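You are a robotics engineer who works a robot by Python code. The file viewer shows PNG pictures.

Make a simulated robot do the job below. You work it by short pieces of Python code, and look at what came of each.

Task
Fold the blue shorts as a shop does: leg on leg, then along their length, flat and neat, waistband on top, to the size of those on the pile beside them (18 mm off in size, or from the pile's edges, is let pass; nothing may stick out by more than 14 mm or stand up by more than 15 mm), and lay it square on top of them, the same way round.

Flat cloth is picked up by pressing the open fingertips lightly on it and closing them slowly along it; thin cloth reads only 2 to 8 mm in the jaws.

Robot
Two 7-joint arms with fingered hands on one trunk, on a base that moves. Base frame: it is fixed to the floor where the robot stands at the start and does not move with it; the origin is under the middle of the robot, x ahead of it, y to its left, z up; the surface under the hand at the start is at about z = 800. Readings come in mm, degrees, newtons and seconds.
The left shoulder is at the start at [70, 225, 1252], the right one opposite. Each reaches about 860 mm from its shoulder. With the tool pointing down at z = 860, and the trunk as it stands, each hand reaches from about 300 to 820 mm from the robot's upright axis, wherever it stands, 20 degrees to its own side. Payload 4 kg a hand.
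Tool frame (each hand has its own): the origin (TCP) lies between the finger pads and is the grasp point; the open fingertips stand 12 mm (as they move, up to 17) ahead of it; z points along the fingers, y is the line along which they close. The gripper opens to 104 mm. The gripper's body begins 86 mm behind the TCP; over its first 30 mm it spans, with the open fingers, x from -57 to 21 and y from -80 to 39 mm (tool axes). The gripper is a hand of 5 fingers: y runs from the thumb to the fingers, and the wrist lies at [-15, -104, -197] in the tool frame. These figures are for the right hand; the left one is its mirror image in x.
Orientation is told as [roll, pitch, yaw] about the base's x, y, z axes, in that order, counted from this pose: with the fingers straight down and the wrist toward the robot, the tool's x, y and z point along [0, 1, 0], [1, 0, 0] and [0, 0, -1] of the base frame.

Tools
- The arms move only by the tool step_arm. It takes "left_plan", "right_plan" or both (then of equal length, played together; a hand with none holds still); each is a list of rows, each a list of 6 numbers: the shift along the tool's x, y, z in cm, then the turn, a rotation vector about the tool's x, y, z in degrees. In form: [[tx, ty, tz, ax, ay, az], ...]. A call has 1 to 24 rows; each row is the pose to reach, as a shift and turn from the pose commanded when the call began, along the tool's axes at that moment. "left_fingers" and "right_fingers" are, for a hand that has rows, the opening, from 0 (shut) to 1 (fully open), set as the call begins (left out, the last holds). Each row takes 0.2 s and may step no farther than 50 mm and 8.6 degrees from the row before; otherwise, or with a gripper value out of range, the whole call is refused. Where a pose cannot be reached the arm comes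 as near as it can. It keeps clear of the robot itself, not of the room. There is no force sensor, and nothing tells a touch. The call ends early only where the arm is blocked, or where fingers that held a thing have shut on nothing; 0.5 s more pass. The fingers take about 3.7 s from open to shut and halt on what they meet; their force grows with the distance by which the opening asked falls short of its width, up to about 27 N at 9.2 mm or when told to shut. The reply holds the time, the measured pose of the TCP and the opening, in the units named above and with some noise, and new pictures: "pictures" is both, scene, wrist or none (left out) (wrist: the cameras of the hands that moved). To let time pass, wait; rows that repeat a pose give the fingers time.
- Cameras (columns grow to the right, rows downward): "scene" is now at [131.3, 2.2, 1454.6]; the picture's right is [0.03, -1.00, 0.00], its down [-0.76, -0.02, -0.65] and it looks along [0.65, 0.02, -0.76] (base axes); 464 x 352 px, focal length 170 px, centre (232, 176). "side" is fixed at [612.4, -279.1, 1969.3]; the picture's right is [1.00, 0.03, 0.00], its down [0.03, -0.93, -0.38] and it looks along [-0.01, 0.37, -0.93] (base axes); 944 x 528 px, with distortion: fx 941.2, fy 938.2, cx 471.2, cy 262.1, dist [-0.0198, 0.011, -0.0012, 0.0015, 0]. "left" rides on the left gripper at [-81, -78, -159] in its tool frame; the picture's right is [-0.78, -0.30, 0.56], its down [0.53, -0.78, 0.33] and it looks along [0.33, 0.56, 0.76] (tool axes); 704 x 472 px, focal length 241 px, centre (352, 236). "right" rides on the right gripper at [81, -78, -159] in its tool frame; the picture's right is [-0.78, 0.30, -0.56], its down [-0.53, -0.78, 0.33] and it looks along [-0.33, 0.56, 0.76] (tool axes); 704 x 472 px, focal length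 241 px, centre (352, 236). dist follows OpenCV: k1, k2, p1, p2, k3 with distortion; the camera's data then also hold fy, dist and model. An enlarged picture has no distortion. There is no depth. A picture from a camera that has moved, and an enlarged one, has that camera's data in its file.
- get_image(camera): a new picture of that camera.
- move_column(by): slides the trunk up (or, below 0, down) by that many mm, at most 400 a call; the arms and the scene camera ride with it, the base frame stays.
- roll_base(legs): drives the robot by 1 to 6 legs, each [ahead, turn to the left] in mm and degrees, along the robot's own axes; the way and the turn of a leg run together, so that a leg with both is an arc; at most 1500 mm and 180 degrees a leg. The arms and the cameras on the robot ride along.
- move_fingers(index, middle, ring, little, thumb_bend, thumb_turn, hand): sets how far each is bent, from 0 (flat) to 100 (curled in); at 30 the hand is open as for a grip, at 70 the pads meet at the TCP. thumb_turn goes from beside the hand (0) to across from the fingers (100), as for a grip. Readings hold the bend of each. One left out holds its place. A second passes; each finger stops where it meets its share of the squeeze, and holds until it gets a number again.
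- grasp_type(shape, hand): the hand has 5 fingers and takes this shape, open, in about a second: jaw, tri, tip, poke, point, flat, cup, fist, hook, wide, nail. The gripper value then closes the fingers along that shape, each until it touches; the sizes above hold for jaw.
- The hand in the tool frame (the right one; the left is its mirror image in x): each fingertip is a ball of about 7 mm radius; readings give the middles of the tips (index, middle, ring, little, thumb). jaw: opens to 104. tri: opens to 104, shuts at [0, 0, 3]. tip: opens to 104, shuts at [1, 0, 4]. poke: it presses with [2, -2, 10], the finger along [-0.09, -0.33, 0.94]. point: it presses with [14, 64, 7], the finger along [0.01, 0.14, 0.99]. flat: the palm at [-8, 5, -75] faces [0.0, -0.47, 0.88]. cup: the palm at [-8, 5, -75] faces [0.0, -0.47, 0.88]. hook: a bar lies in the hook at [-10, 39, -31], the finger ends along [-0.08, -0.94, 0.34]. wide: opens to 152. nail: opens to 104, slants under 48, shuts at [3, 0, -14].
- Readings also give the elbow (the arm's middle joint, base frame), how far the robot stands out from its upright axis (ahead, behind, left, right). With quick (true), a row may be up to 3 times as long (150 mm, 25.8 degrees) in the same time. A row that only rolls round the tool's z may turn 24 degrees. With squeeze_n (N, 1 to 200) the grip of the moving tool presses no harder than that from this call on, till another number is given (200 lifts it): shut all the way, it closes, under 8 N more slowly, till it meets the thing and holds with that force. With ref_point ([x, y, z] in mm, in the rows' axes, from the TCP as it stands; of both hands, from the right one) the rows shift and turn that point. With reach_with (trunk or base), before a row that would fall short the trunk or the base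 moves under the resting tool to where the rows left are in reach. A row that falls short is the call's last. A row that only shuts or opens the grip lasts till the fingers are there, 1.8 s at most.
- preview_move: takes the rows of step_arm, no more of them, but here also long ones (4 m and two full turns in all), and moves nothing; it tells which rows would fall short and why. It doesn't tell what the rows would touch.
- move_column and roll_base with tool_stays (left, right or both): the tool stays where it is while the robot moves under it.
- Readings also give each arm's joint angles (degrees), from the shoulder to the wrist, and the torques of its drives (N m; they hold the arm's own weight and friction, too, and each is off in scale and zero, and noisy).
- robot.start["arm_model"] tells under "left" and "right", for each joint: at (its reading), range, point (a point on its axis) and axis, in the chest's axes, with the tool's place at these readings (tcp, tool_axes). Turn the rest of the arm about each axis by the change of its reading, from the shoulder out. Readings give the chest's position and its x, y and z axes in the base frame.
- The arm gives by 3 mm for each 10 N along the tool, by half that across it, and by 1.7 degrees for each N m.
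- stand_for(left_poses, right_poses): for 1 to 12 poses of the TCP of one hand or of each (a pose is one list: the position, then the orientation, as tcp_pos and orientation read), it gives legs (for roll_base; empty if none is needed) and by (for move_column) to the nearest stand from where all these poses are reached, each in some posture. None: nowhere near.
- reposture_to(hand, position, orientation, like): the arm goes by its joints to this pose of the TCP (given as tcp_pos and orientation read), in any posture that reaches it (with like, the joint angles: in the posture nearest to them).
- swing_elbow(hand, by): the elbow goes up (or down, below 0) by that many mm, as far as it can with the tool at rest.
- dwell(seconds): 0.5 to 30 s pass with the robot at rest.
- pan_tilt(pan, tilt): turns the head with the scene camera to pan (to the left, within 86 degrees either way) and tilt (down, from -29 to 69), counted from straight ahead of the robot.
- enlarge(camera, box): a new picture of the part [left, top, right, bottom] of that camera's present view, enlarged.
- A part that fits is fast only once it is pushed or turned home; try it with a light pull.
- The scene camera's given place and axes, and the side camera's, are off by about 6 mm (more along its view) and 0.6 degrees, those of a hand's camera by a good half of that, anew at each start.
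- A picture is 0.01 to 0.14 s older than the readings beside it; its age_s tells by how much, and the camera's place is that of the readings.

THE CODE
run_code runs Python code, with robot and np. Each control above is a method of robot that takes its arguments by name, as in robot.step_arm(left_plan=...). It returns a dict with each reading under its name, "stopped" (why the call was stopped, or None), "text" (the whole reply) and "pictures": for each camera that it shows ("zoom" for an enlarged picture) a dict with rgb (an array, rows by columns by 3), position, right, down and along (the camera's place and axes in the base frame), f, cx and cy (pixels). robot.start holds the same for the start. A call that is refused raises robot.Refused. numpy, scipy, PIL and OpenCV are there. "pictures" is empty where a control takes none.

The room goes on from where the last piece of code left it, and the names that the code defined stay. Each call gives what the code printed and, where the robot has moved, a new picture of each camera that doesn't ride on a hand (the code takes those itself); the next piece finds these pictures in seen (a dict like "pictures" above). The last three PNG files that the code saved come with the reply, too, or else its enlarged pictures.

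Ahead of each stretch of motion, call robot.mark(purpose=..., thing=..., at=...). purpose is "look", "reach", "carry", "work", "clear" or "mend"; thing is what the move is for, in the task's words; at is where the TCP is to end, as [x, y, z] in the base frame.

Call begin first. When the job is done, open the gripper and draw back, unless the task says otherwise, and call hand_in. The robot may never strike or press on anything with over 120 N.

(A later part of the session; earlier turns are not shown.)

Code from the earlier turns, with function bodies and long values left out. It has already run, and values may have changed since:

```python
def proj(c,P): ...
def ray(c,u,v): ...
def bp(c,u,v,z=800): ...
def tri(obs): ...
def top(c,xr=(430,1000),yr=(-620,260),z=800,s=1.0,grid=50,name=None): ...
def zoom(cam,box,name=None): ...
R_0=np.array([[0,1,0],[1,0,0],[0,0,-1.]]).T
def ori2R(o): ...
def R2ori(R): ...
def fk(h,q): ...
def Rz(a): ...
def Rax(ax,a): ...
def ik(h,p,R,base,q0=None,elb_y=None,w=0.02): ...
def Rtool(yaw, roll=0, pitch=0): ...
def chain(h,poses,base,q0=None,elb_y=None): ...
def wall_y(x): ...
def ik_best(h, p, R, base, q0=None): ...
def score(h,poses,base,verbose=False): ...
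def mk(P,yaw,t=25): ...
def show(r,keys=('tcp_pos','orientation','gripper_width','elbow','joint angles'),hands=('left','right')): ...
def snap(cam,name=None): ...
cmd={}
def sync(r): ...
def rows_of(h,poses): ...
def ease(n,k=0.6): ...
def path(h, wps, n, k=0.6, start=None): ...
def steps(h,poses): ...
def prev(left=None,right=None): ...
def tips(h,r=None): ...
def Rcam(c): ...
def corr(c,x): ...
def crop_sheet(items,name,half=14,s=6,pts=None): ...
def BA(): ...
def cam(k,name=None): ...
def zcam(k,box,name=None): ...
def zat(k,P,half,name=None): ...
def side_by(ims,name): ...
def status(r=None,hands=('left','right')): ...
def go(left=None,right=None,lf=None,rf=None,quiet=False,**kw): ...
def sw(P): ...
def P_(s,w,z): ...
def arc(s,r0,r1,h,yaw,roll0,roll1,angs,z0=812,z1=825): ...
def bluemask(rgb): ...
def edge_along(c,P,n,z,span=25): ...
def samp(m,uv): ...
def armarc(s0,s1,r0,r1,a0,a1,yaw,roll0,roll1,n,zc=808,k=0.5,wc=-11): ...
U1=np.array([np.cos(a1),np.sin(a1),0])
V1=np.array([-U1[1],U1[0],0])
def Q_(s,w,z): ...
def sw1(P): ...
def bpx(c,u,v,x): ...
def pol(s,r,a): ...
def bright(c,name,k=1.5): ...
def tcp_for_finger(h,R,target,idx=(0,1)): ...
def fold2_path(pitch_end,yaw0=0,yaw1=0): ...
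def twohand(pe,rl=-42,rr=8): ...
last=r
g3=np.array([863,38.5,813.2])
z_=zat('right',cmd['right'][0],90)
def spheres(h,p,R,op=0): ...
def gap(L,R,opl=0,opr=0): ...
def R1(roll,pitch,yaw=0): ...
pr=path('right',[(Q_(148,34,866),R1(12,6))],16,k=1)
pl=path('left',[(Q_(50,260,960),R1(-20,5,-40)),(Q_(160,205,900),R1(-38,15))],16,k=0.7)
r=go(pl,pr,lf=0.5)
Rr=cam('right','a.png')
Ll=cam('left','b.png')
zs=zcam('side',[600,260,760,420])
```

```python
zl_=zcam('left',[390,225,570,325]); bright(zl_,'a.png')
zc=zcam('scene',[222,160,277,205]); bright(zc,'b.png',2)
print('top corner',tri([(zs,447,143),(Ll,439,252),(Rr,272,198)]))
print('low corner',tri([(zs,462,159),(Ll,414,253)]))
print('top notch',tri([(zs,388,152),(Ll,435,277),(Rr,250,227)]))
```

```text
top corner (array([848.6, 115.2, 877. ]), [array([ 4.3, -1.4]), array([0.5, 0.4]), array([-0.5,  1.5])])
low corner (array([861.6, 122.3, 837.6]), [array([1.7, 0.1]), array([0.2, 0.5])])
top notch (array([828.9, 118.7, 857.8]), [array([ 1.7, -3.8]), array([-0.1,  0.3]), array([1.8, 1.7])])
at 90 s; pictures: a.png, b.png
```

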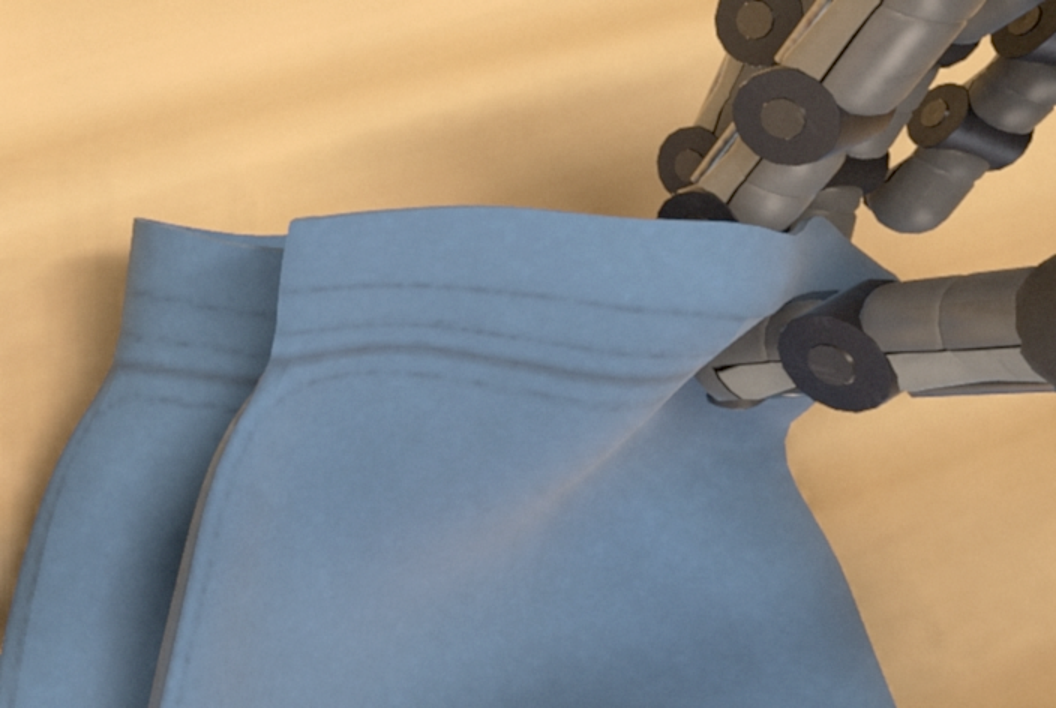

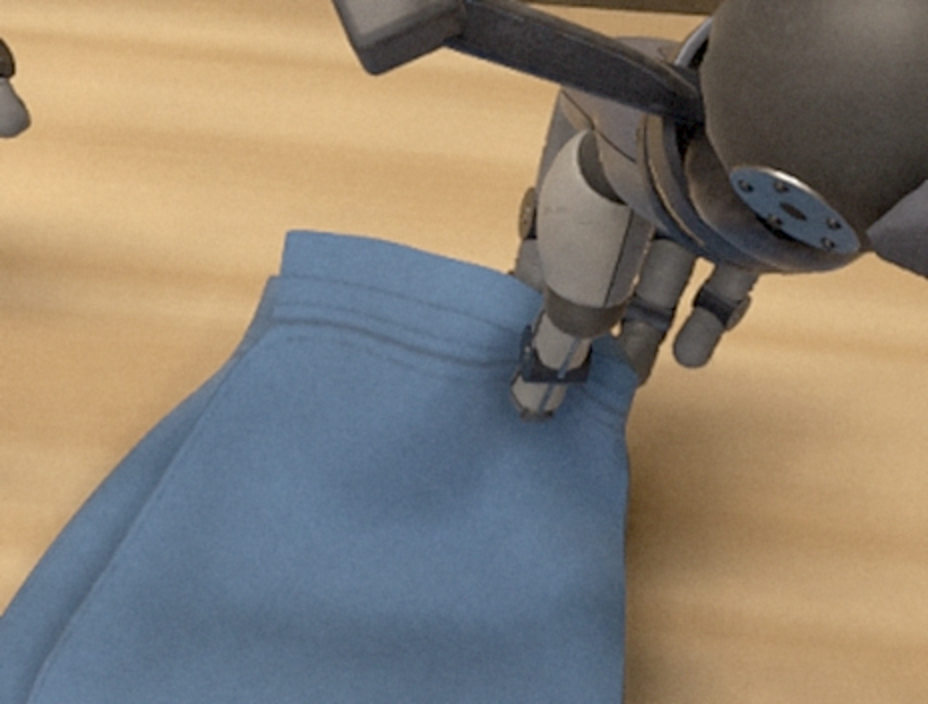

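```python
robot.mark(purpose='reach',thing='blue shorts',at=[838,160,852])
pr=path('right',[(Q_(143,34,878),R1(12,5))],8,k=1)
pl=path('left',[(np.array([838,160,852.]),R1(-35,25))],8,k=1)
print([gap(a,b,66)[0] for a,b in zip(pl,pr)])
r=go(pl,pr,lf=0.64); status(hands=['left'])
Rr=cam('right','a.png'); Ll=cam('left'); zl_=zcam('left',[320,200,530,360]); bright(zl_,'b.png')
zs=zcam('side',[600,240,760,400]); bright(zs,'c.png',1)
```

```text
[115, 109, 101, 93, 87, 83, 82, 82]
left tcp [838.6, 159.3, 853.0] err [ 0.6 -0.7  1. ] [ 0.  -0.3 -0. ] w 64.8 elbow [517.0, 381.0, 1113.0] q [62.5, 17.5, -75.3, 48.8, 89.1, -51.9, 32.8]
right tcp [822.9, 38.0, 878.7] err [0.7 0.3 0.7] [ 0.2 -0.1  0.3] w 0.0 elbow [580.0, -289.0, 1096.0] q [56.4, 28.6, -72.7, 87.2, 36.1, -64.2, 70.9]
left tips [[874.8, 153.7, 836.6], [871.5, 167.6, 827.1], [868.5, 183.5, 820.8], [866.8, 201.1, 823.2], [799.2, 156.3, 868.3]] bend [45.0, 44.0, 45.0, 46.0, 46.0, 99.0] tq [18.82, 0.63, 4.01, 3.09, 0.23, 0.57, -0.01]
at 92 s; pictures: scene, side, a.png, b.png, c.png
```

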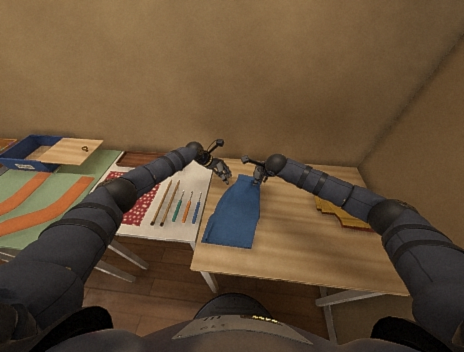

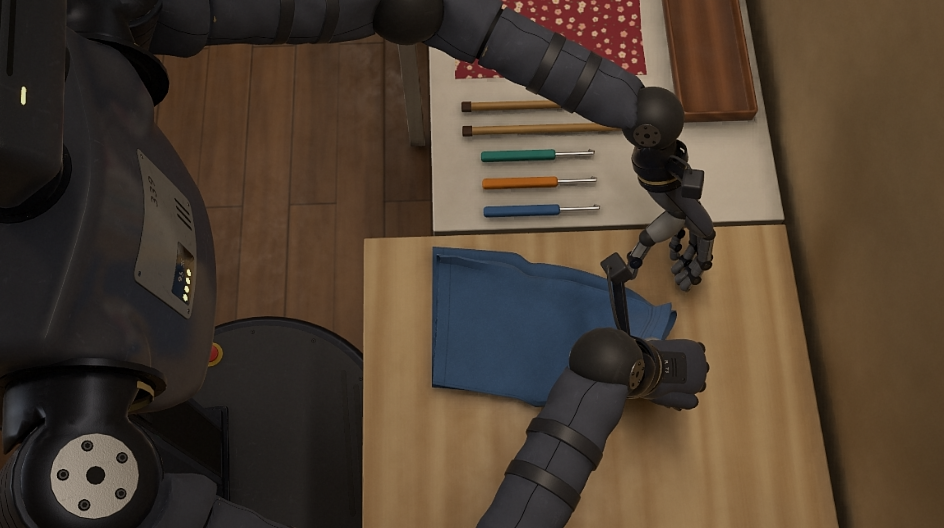

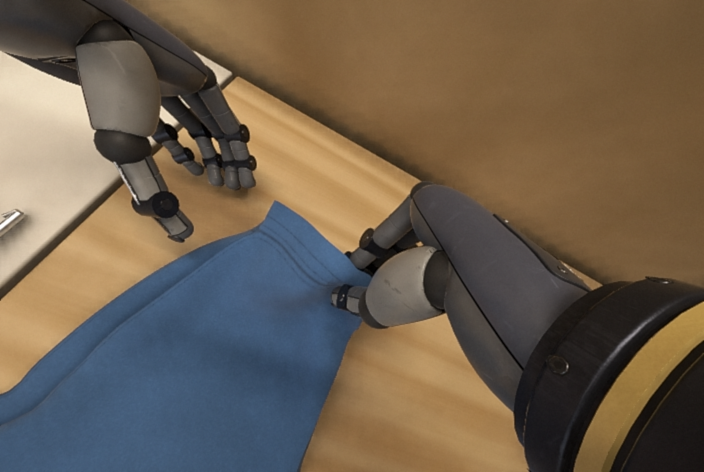

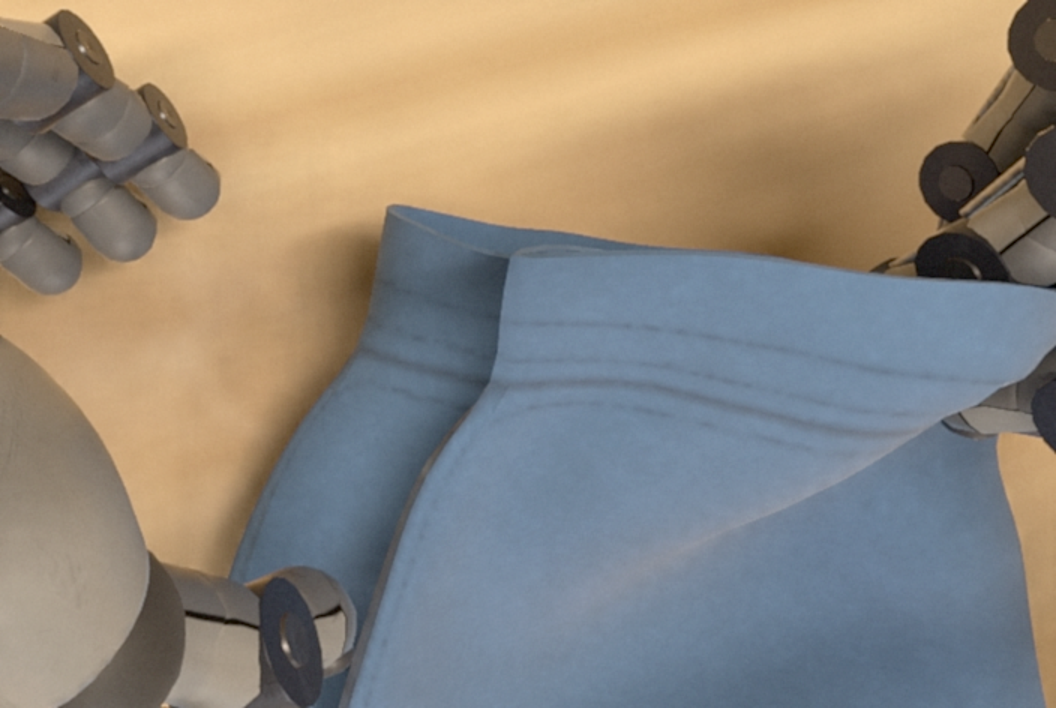

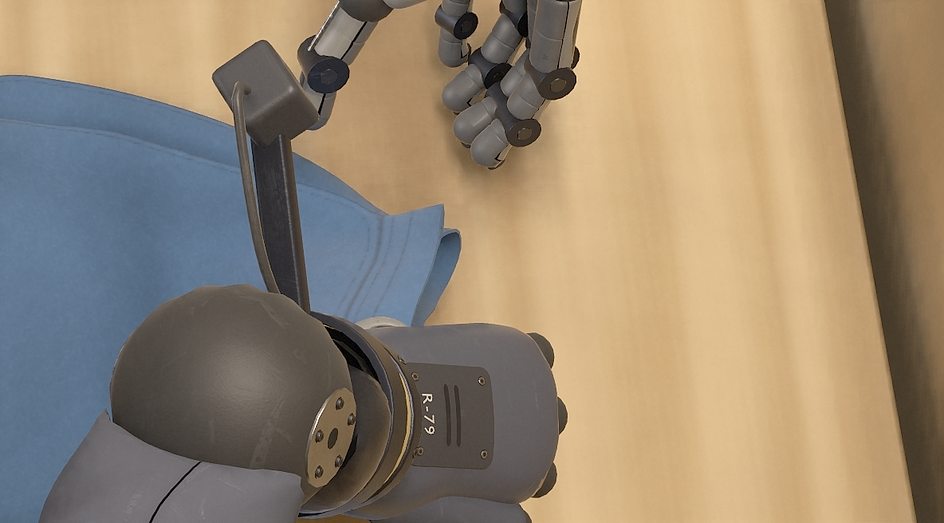

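```python
print('top corner',tri([(zs,442,205),(zl_,511/1.5,257/1.5),(Rr,275,200)]))
print('low corner',tri([(zs,458,229),(zl_,388/1.5,208/1.5)]))
print('top notch',tri([(zs,385,215),(zl_,490/1.5,386/1.5),(Rr,255,228)]))
# back-left panel edge: side ray against the left camera's edge line
for uv in [(458,262),(448,285),(436,308)]:
    print(uv,[(z,(proj(zl_,bp(zs,*uv,z))*1.5).round().tolist(),bp(zs,*uv,z).round().tolist()) for z in (825,835,845,855)])
```

```text
top corner (array([844.9, 113.3, 885.7]), [array([ 4.3, -1.3]), array([1.8, 1.5]), array([-0.6,  1.5])])
low corner (array([859.3, 117.5, 844.6]), [array([3.9, 0.7]), array([0.2, 5. ])])
top notch (array([825.8, 115.9, 867.6]), [array([ 1.5, -3.3]), array([-0.8,  0.4]), array([1.4, 1.6])])
(458, 262) [(825, [389.0, 213.0], [861.0, 111.0, 825.0]), (835, [422.0, 212.0], [859.0, 107.0, 835.0]), (845, [457.0, 211.0], [857.0, 104.0, 845.0]), (855, [496.0, 210.0], [855.0, 101.0, 855.0])]
(448, 285) [(825, [437.0, 223.0], [857.0, 101.0, 825.0]), (835, [471.0, 223.0], [855.0, 98.0, 835.0]), (845, [509.0, 222.0], [853.0, 95.0, 845.0]), (855, [549.0, 222.0], [851.0, 91.0, 855.0])]
(436, 308) [(825, [486.0, 237.0], [852.0, 92.0, 825.0]), (835, [522.0, 237.0], [850.0, 88.0, 835.0]), (845, [561.0, 237.0], [848.0, 85.0, 845.0]), (855, [603.0, 237.0], [846.0, 82.0, 855.0])]
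at 92 s; pictures: none, as the robot has not moved
```

```python
pl=path('left',[(np.array([830,135,846.]),R1(-35,29)),(np.array([824.5,101,845.]),R1(-35,30))],7,k=0.9)
print([gap(a,cmd['right'],66) for a in pl][-1], gap((np.array([828,98,871.]),R1(-35,22)),cmd['right']))
robot.mark(purpose='reach',thing='blue shorts',at=[828,98,871])
r=go(pl); status(hands=['left'])
zl_=zat('left',cmd['left'][0],100); bright(zl_,'a.png')
pl=path('left',[(np.array([828,99,871.]),R1(-35,22))],11,k=0.2)
r=go(pl+[pl[-1]],lf=0,squeeze_n=12); status(hands=['left']); print(last['left_fingertips'])
zl_=zat('left',cmd['left'][0],100); bright(zl_,'b.png')
z_=zat('right',cmd['left'][0],130); bright(z_,'c.png')
```

```text
(47, 4, 4) (25, 19, 19)
left tcp [824.7, 101.2, 845.9] err [0.2 0.2 0.9] [ 0.1 -0.2 -0. ] w 64.8 elbow [531.0, 346.0, 1113.0] q [63.4, 11.1, -78.9, 46.3, 89.0, -53.6, 39.4]
left tips [[859.3, 95.5, 826.4], [855.2, 109.4, 817.1], [851.7, 125.3, 811.1], [850.1, 142.9, 813.6], [786.8, 98.3, 864.6]] bend [45.0, 44.0, 45.0, 46.0, 46.0, 99.0] tq [18.61, -0.8, 3.82, 2.81, 0.26, 0.53, -0.02]
left tcp [828.6, 98.5, 872.3] err [ 0.6 -0.5  1.3] [0.3 0.  0.1] w 0.0 elbow [523.0, 376.0, 1120.0] q [64.2, 16.7, -80.2, 59.2, 81.5, -48.0, 47.8]
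left tips [[833.8, 90.6, 869.8], [826.1, 104.6, 862.3], [822.1, 120.4, 857.7], [861.0, 142.1, 842.9], [814.7, 96.3, 874.6]] bend [68.0, 71.0, 72.0, 44.0, 68.0, 100.0] tq [18.58, -0.9, 5.27, 2.52, 0.28, 0.58, -0.05]
[[-6.4, 5.4, 5.0], [10.9, 1.7, 4.8], [27.1, 0.3, 0.3], [42.9, 42.7, -12.1], [0.4, -13.8, 3.5]]
at 97 s; pictures: scene, side, a.png, b.png, c.png
```

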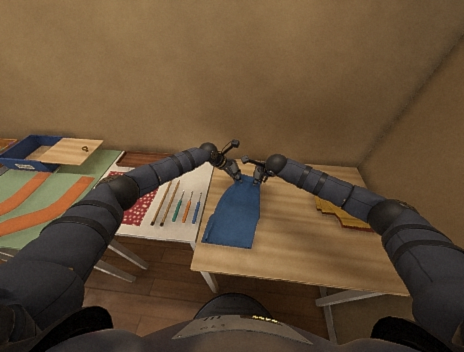

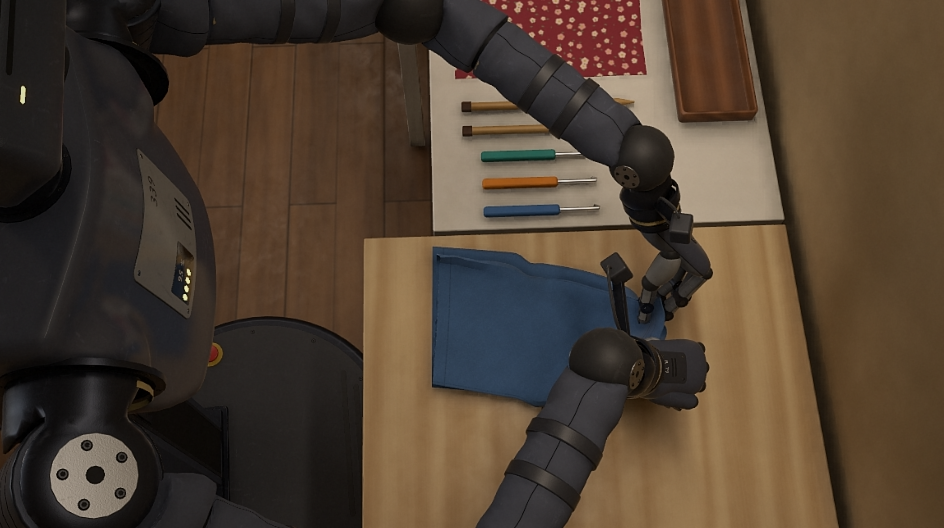

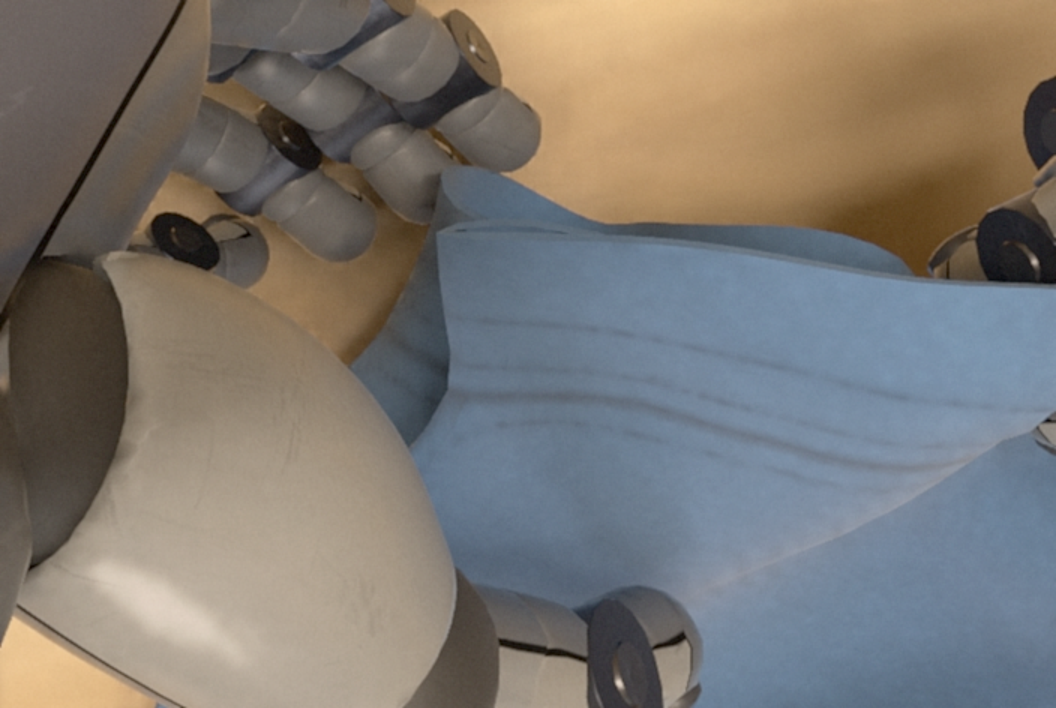

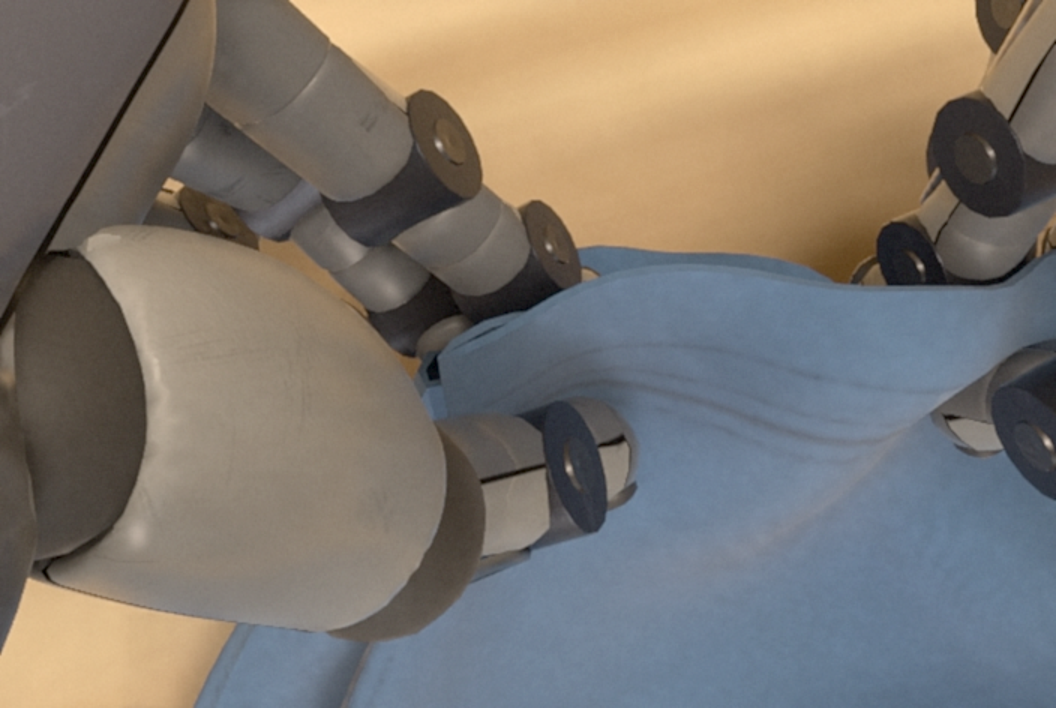

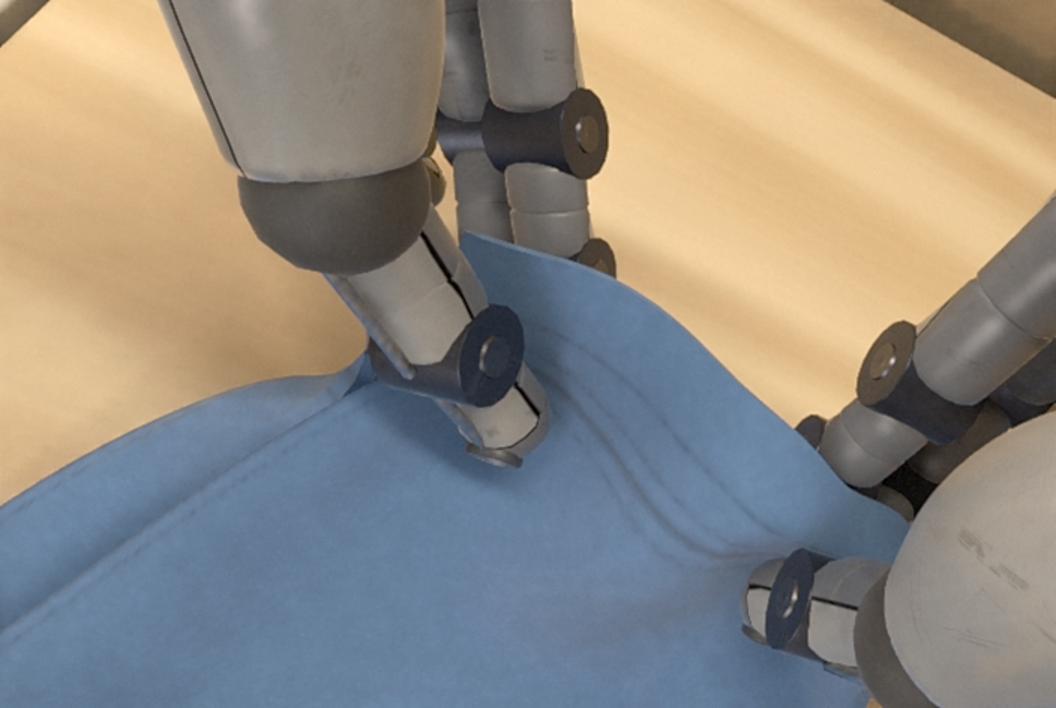

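```python
zs=zcam('side',[620,275,700,355]); bright(zs,'a.png',1.3)
zc=zcam('scene',[222,155,272,200]); bright(zc,'b.png',2)
zl_=zcam('left',[320,240,400,310]); bright(zl_,'c.png')
```

```text
at 97 s; pictures: a.png, b.png, c.png
```

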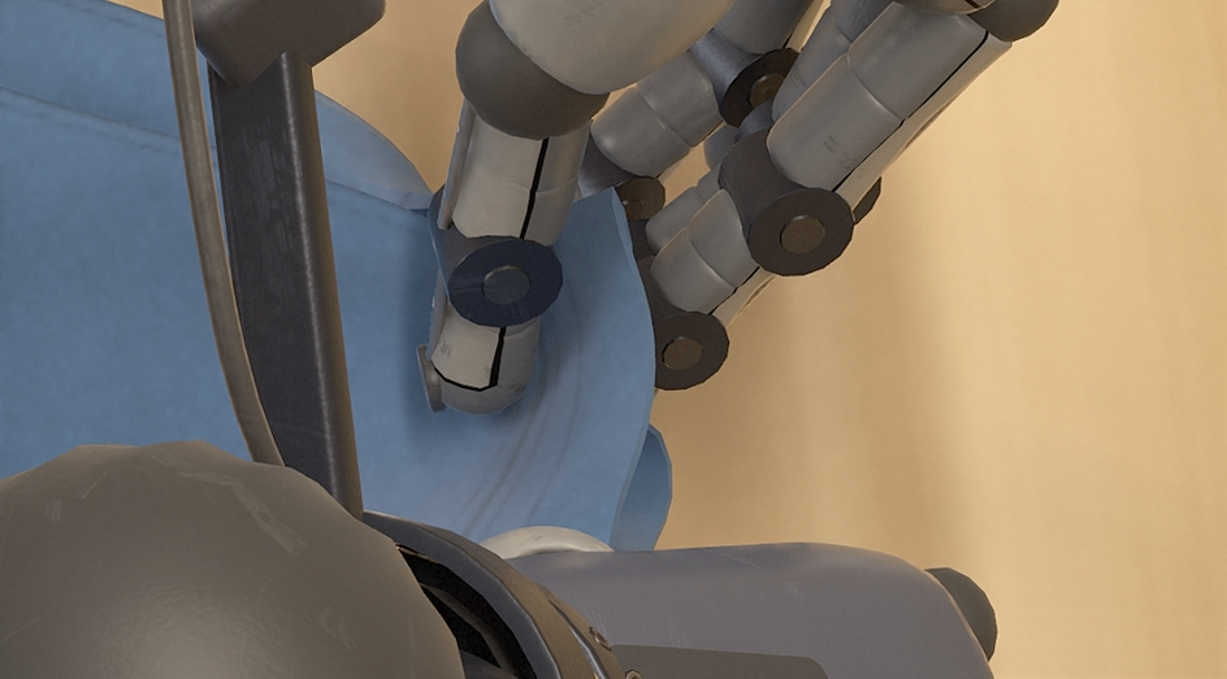

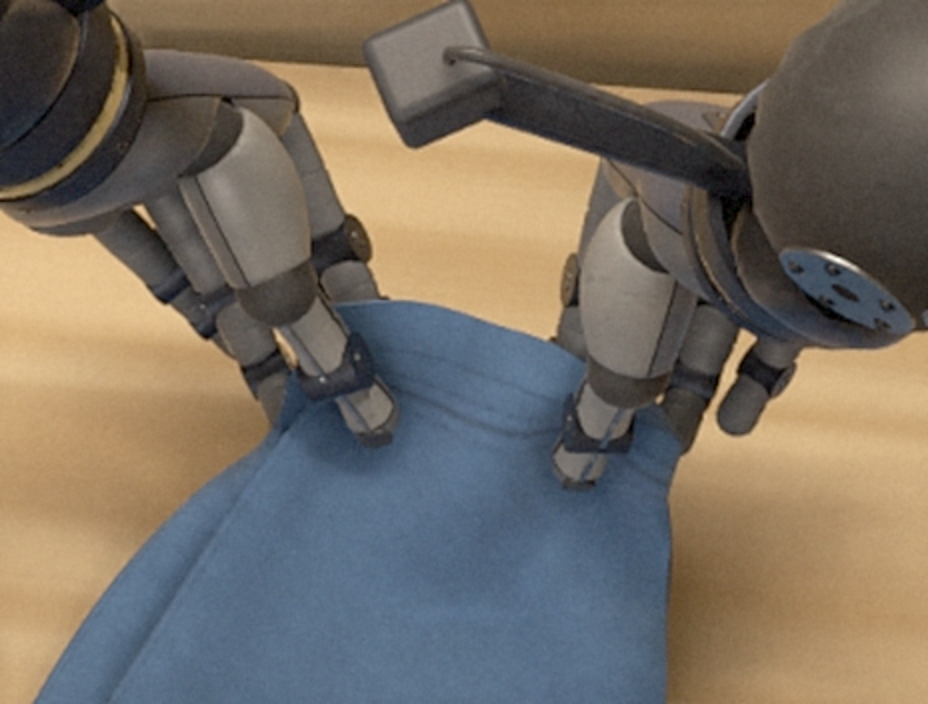

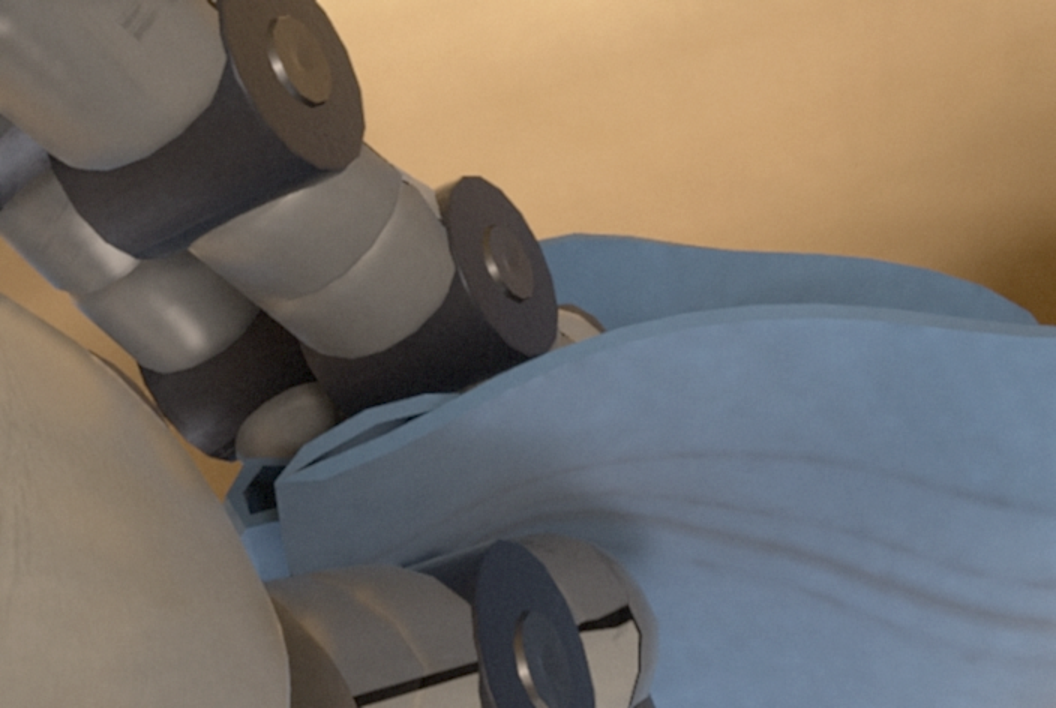

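```python
print(sw1(cmd['left'][0]),sw1(cmd['right'][0]))
S_=[(115,912,2),(72,943,-2),(18,956,-7),(-35,943,-11),(-76,905,-14)]
wl=[(Q_(s+2,100 if i else 98,z-2),R1(-35,p+15)) for i,(s,z,p) in enumerate(S_)]
wr=[(Q_(s,33,z),R1(12,p)) for s,z,p in S_]
pl=path('left',wl,20,k=0.6); pr=path('right',wr,20,k=0.6)
print([gap(a,b)[0] for a,b in zip(pl,pr)]); print([(a[0]-b[0]).round().tolist() for a,b in zip(pl,pr)][::3])
robot.mark(purpose='work',thing='blue shorts',at=Q_(-131,33,838).tolist())
r=go(pl,pr)
Rr=cam('right','a.png'); Ll=cam('left','b.png')
zs=zcam('side',[400,220,660,420]); bright(zs,'c.png',1)
```

```text
[151.1  95.1 871. ] [143.  34. 878.]
[25, 24, 23, 22, 21, 21, 21, 22, 22, 22, 21, 21, 20, 20, 19, 19, 18, 18, 18, 18]
[[5.0, 62.0, -7.0], [4.0, 64.0, -7.0], [4.0, 66.0, -5.0], [3.0, 67.0, -3.0], [2.0, 67.0, -1.0], [0.0, 67.0, -1.0], [-0.0, 67.0, -2.0]]
left tcp [603.1, 94.9, 903.2] err [ 0.2 -0.4  0.2] [ 0.3 -0.3 -0.2] w 0.0 elbow [388.0, 506.0, 1088.0] q [45.9, 45.9, -84.7, 126.9, 14.2, -50.8, 100.4]
right tcp [603.5, 27.8, 904.8] err [ 0.1 -0.5 -0.2] [ 0.3 -0.2  0.1] w 0.0 elbow [515.0, -339.0, 1046.0] q [40.7, 36.7, -89.7, 134.2, -11.4, -92.3, 99.5]
at 101 s; pictures: scene, side, a.png, b.png, c.png
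```

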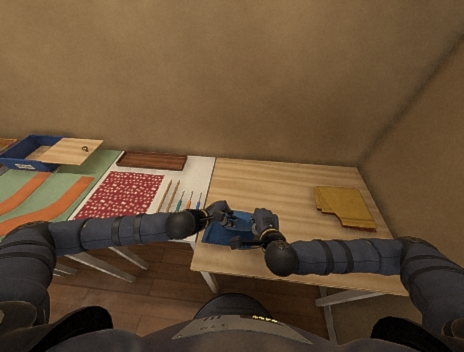

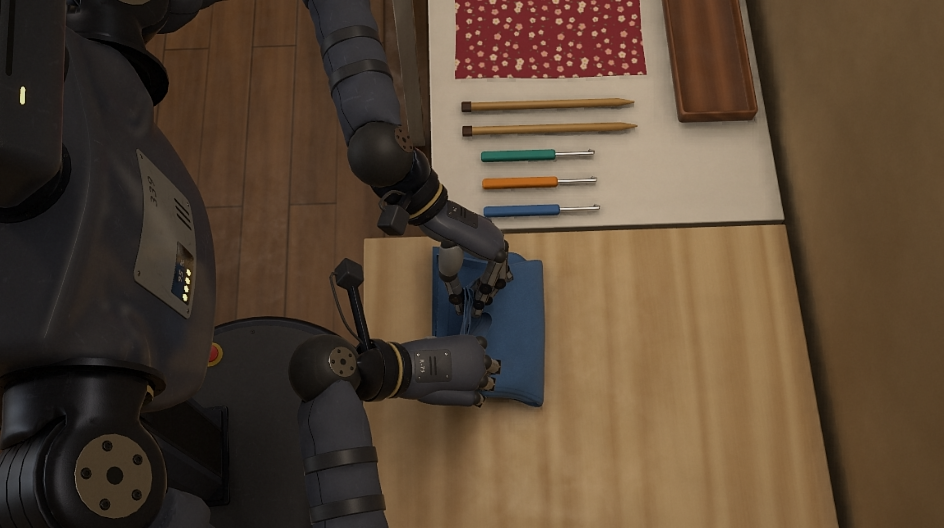

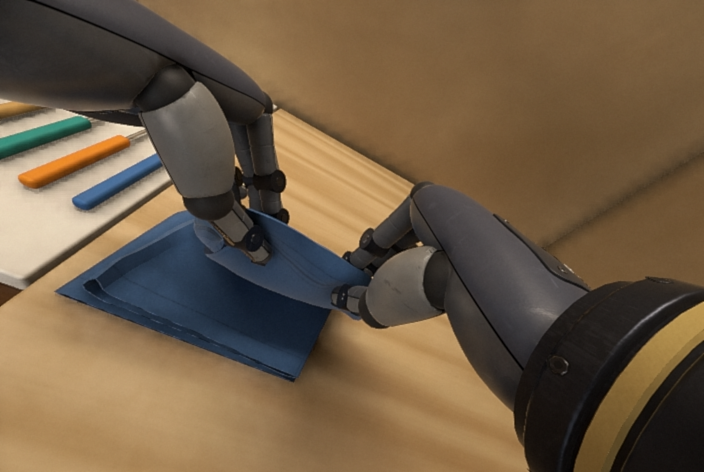

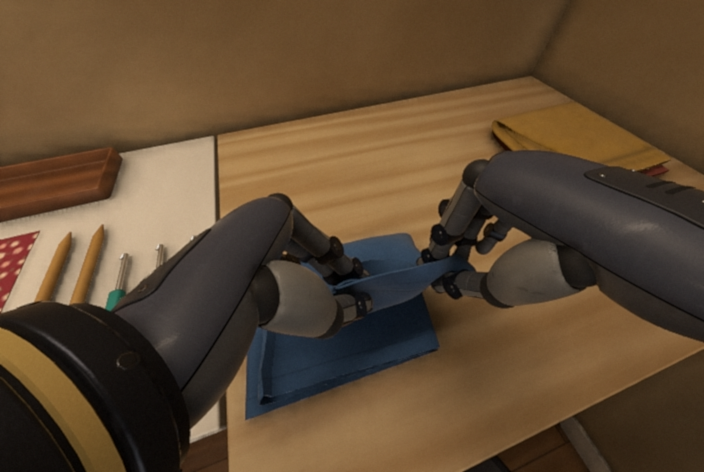

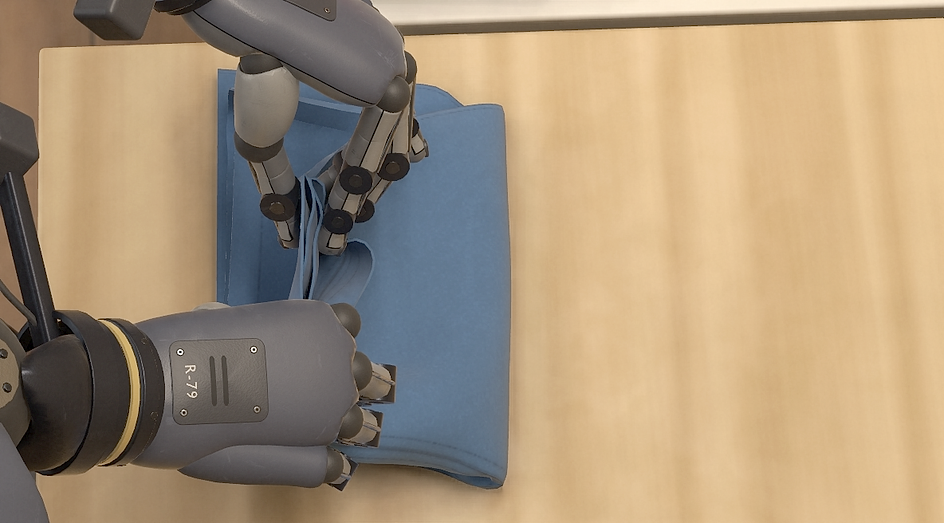

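```python
zp4=zcam('scene',[305,178,385,238]); bright(zp4,'a.png',2)
zp5=zcam('left',[480,90,680,190]); bright(zp5,'b.png')
top(zp4,xr=(660,940),yr=(-520,-200),z=824,s=2.5,grid=20,name='c.png')
for uv in [(505,125),(510,250),(507,450)]: print(sw1(bp(zs,*uv,812)))
```

```text
[ 17.7 184.9 812. ]
[ 17.8 117.7 812. ]
[ 12.6  15.7 812. ]
at 101 s; pictures: a.png, b.png, c.png
```

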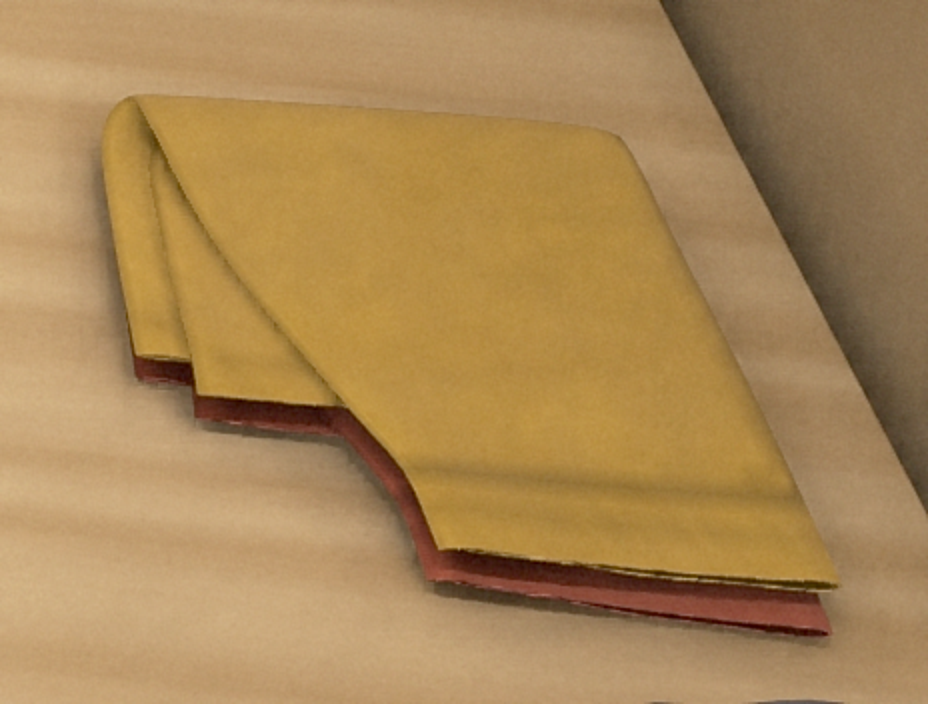

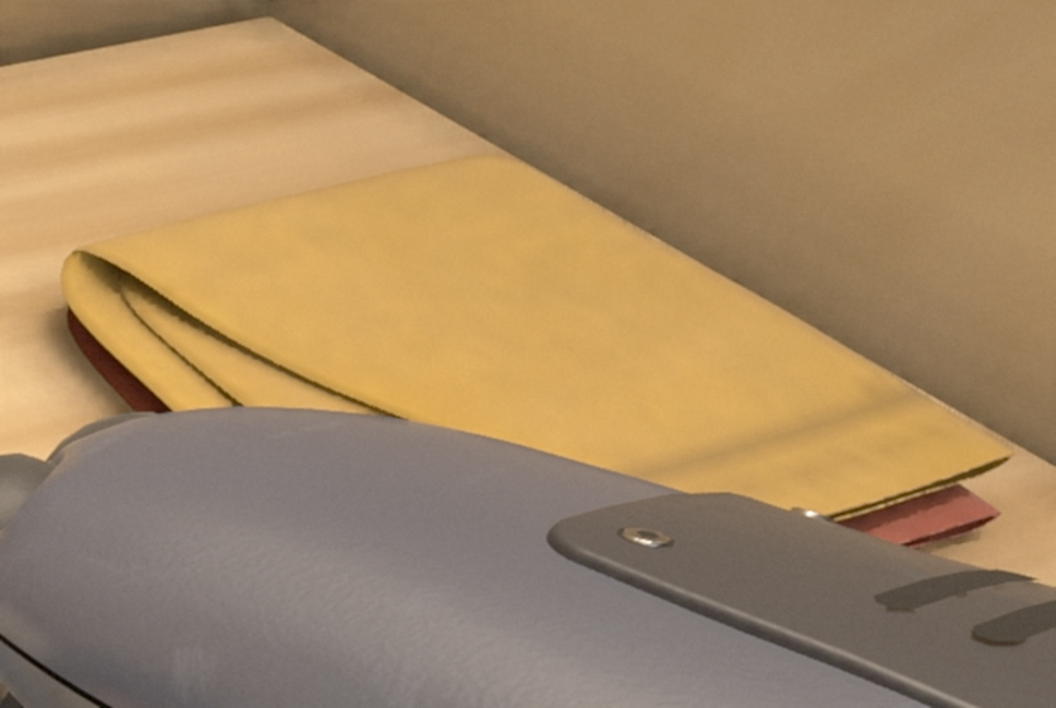

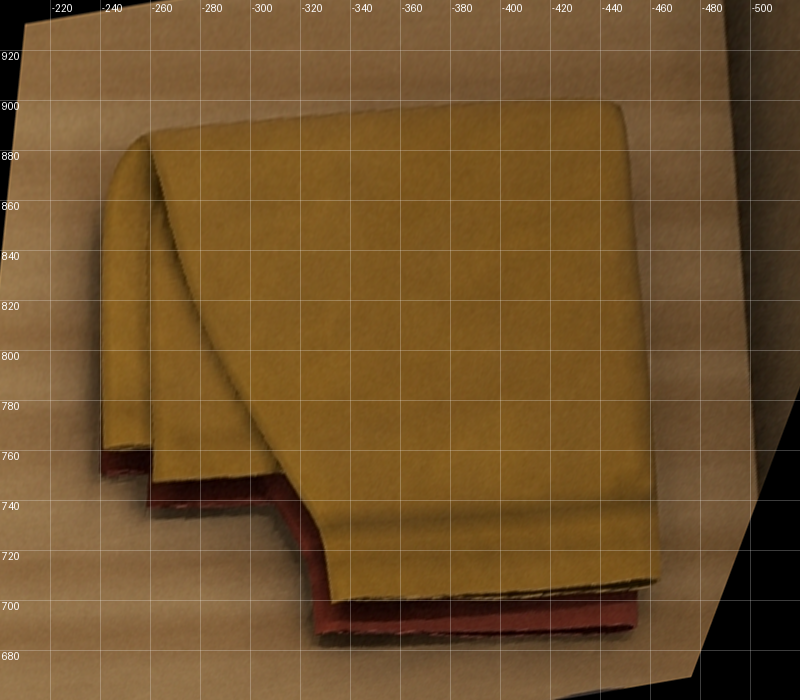

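```python
wl=[(Q_(-108,101,872),R1(-35,0)),(Q_(-132,101,841),R1(-35,-1))]
wr=[(Q_(-110,33,872),R1(12,-16)),(Q_(-133,33,838),R1(12,-17))]
pl=path('left',wl,9,k=0.9); pr=path('right',wr,9,k=0.9)
print([gap(a,b)[0] for a,b in zip(pl,pr)])
robot.mark(purpose='work',thing='blue shorts',at=wr[-1][0].tolist())
r=go(pl,pr); status()
Rr=cam('right','a.png'); Ll=cam('left','b.png')
zs=zcam('side',[380,220,620,420]); bright(zs,'c.png',1)
```

```text
[18, 19, 20, 21, 22, 22, 23, 23, 23]
left tcp [545.4, 94.2, 841.1] err [0.5 0.1 0.1] [ 0.1 -0.3 -0.2] w 0.0 elbow [335.0, 504.0, 1054.0] q [31.1, 47.3, -86.7, 125.8, -7.5, -46.8, 106.7]
right tcp [547.3, 26.4, 838.0] err [0.8 0.3 0. ] [0.3 0.1 0.1] w 0.0 elbow [476.0, -335.1, 1013.0] q [31.0, 34.6, -100.0, 127.7, -30.0, -91.6, 106.8]
left tips [[547.7, 87.4, 842.3], [547.1, 100.5, 831.0], [545.3, 116.3, 825.4], [586.9, 137.8, 827.5], [532.7, 91.0, 837.6]] bend [70.0, 71.0, 72.0, 44.0, 69.0, 100.0] tq [7.27, 3.27, 3.34, 5.47, -0.65, 0.46, -0.01]
right tips [[549.4, 33.0, 835.8], [552.9, 16.0, 831.8], [550.0, 0.1, 832.8], [549.0, -18.0, 841.0], [534.8, 24.9, 830.0]] bend [70.0, 71.0, 72.0, 72.0, 70.0, 100.0] tq [5.92, 0.55, 0.8, 4.32, -1.3, -0.13, 0.07]
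at 103 s; pictures: scene, side, a.png, b.png, c.png
```

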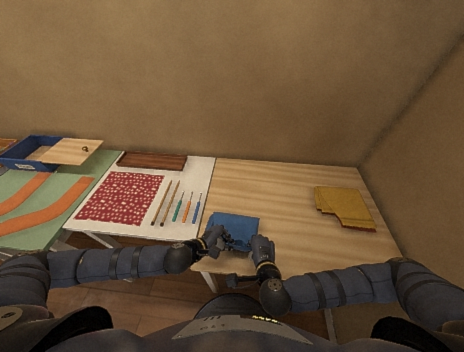

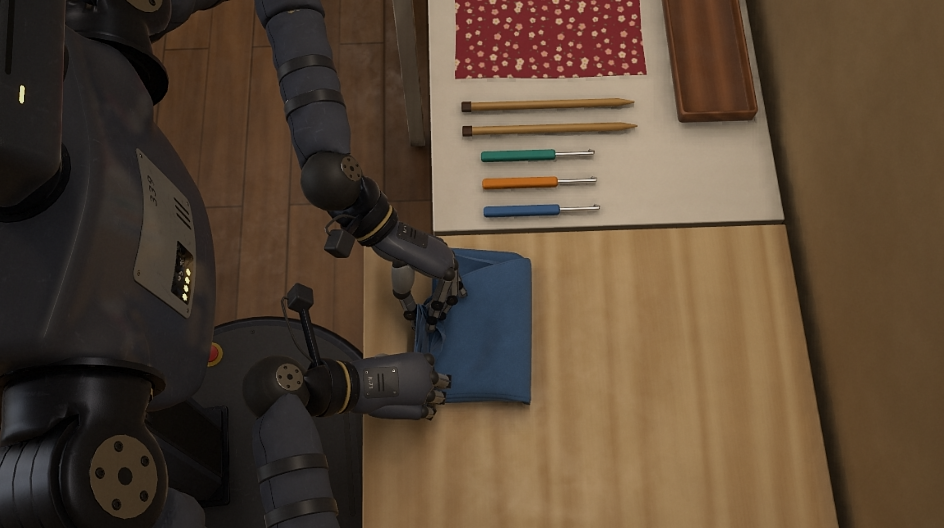

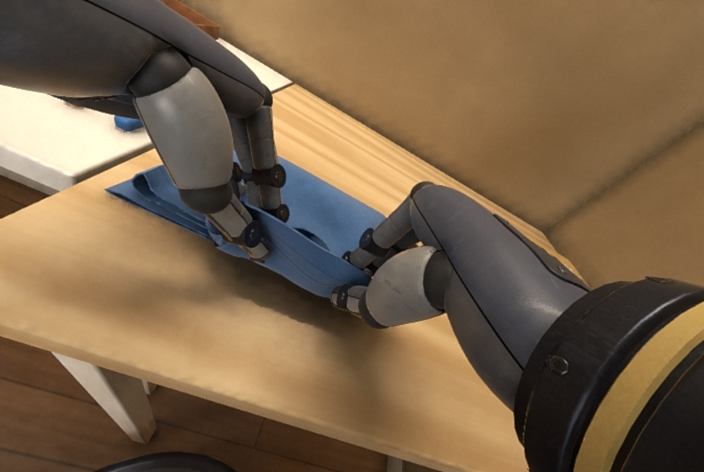

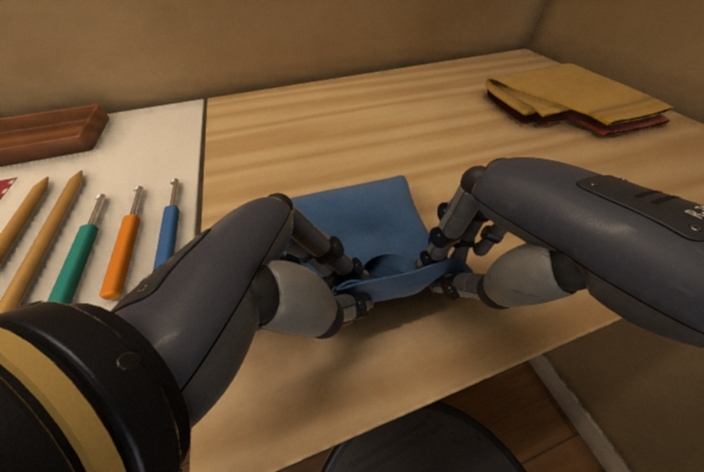

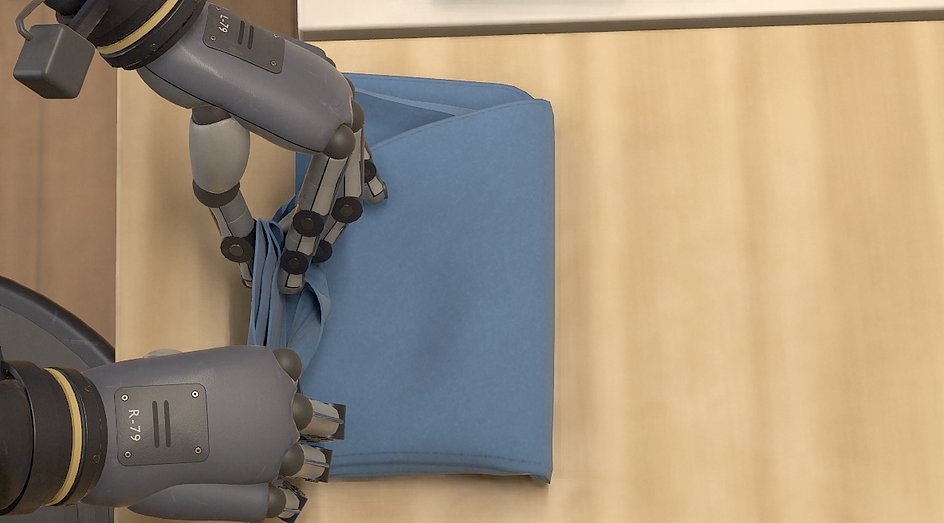

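```python
for uv in [(553,120),(555,280),(552,460)]: print('apex',sw1(bp(zs,*uv,811)))
print('hem corner',sw1(bp(Rr,106,190,806)))
p,e=tri([(zs,257,220),(Ll,334,288)]); print('top corner',sw1(p),e)
for z in (845,855,865): 
    P=bp(zs,252,330,z); print(sw1(P),proj(Ll,P),proj(Rr,P))
zr_=zcam('right',[190,170,400,330]); bright(zr_,'a.png')
zl_=zcam('left',[320,220,490,330]); bright(zl_,'b.png')
```

```text
apex [  2.5 188.2 811. ]
apex [  0.8 102.4 811. ]
apex [ -3.6  11.1 811. ]
hem corner [-129.6  218.3  806. ]
top corner [-143.8  115.9  869.2] [array([ 1.8, -2.2]), array([2. , 0.9])]
[-147.7   67.4  845. ] [402.5 288.8] [303.9 266.9]
[-147.1   64.4  855. ] [408.1 281. ] [313.4 259.7]
[-146.5   61.3  865. ] [414.3 272.5] [323.6 251.9]
at 103 s; pictures: a.png, b.png
```

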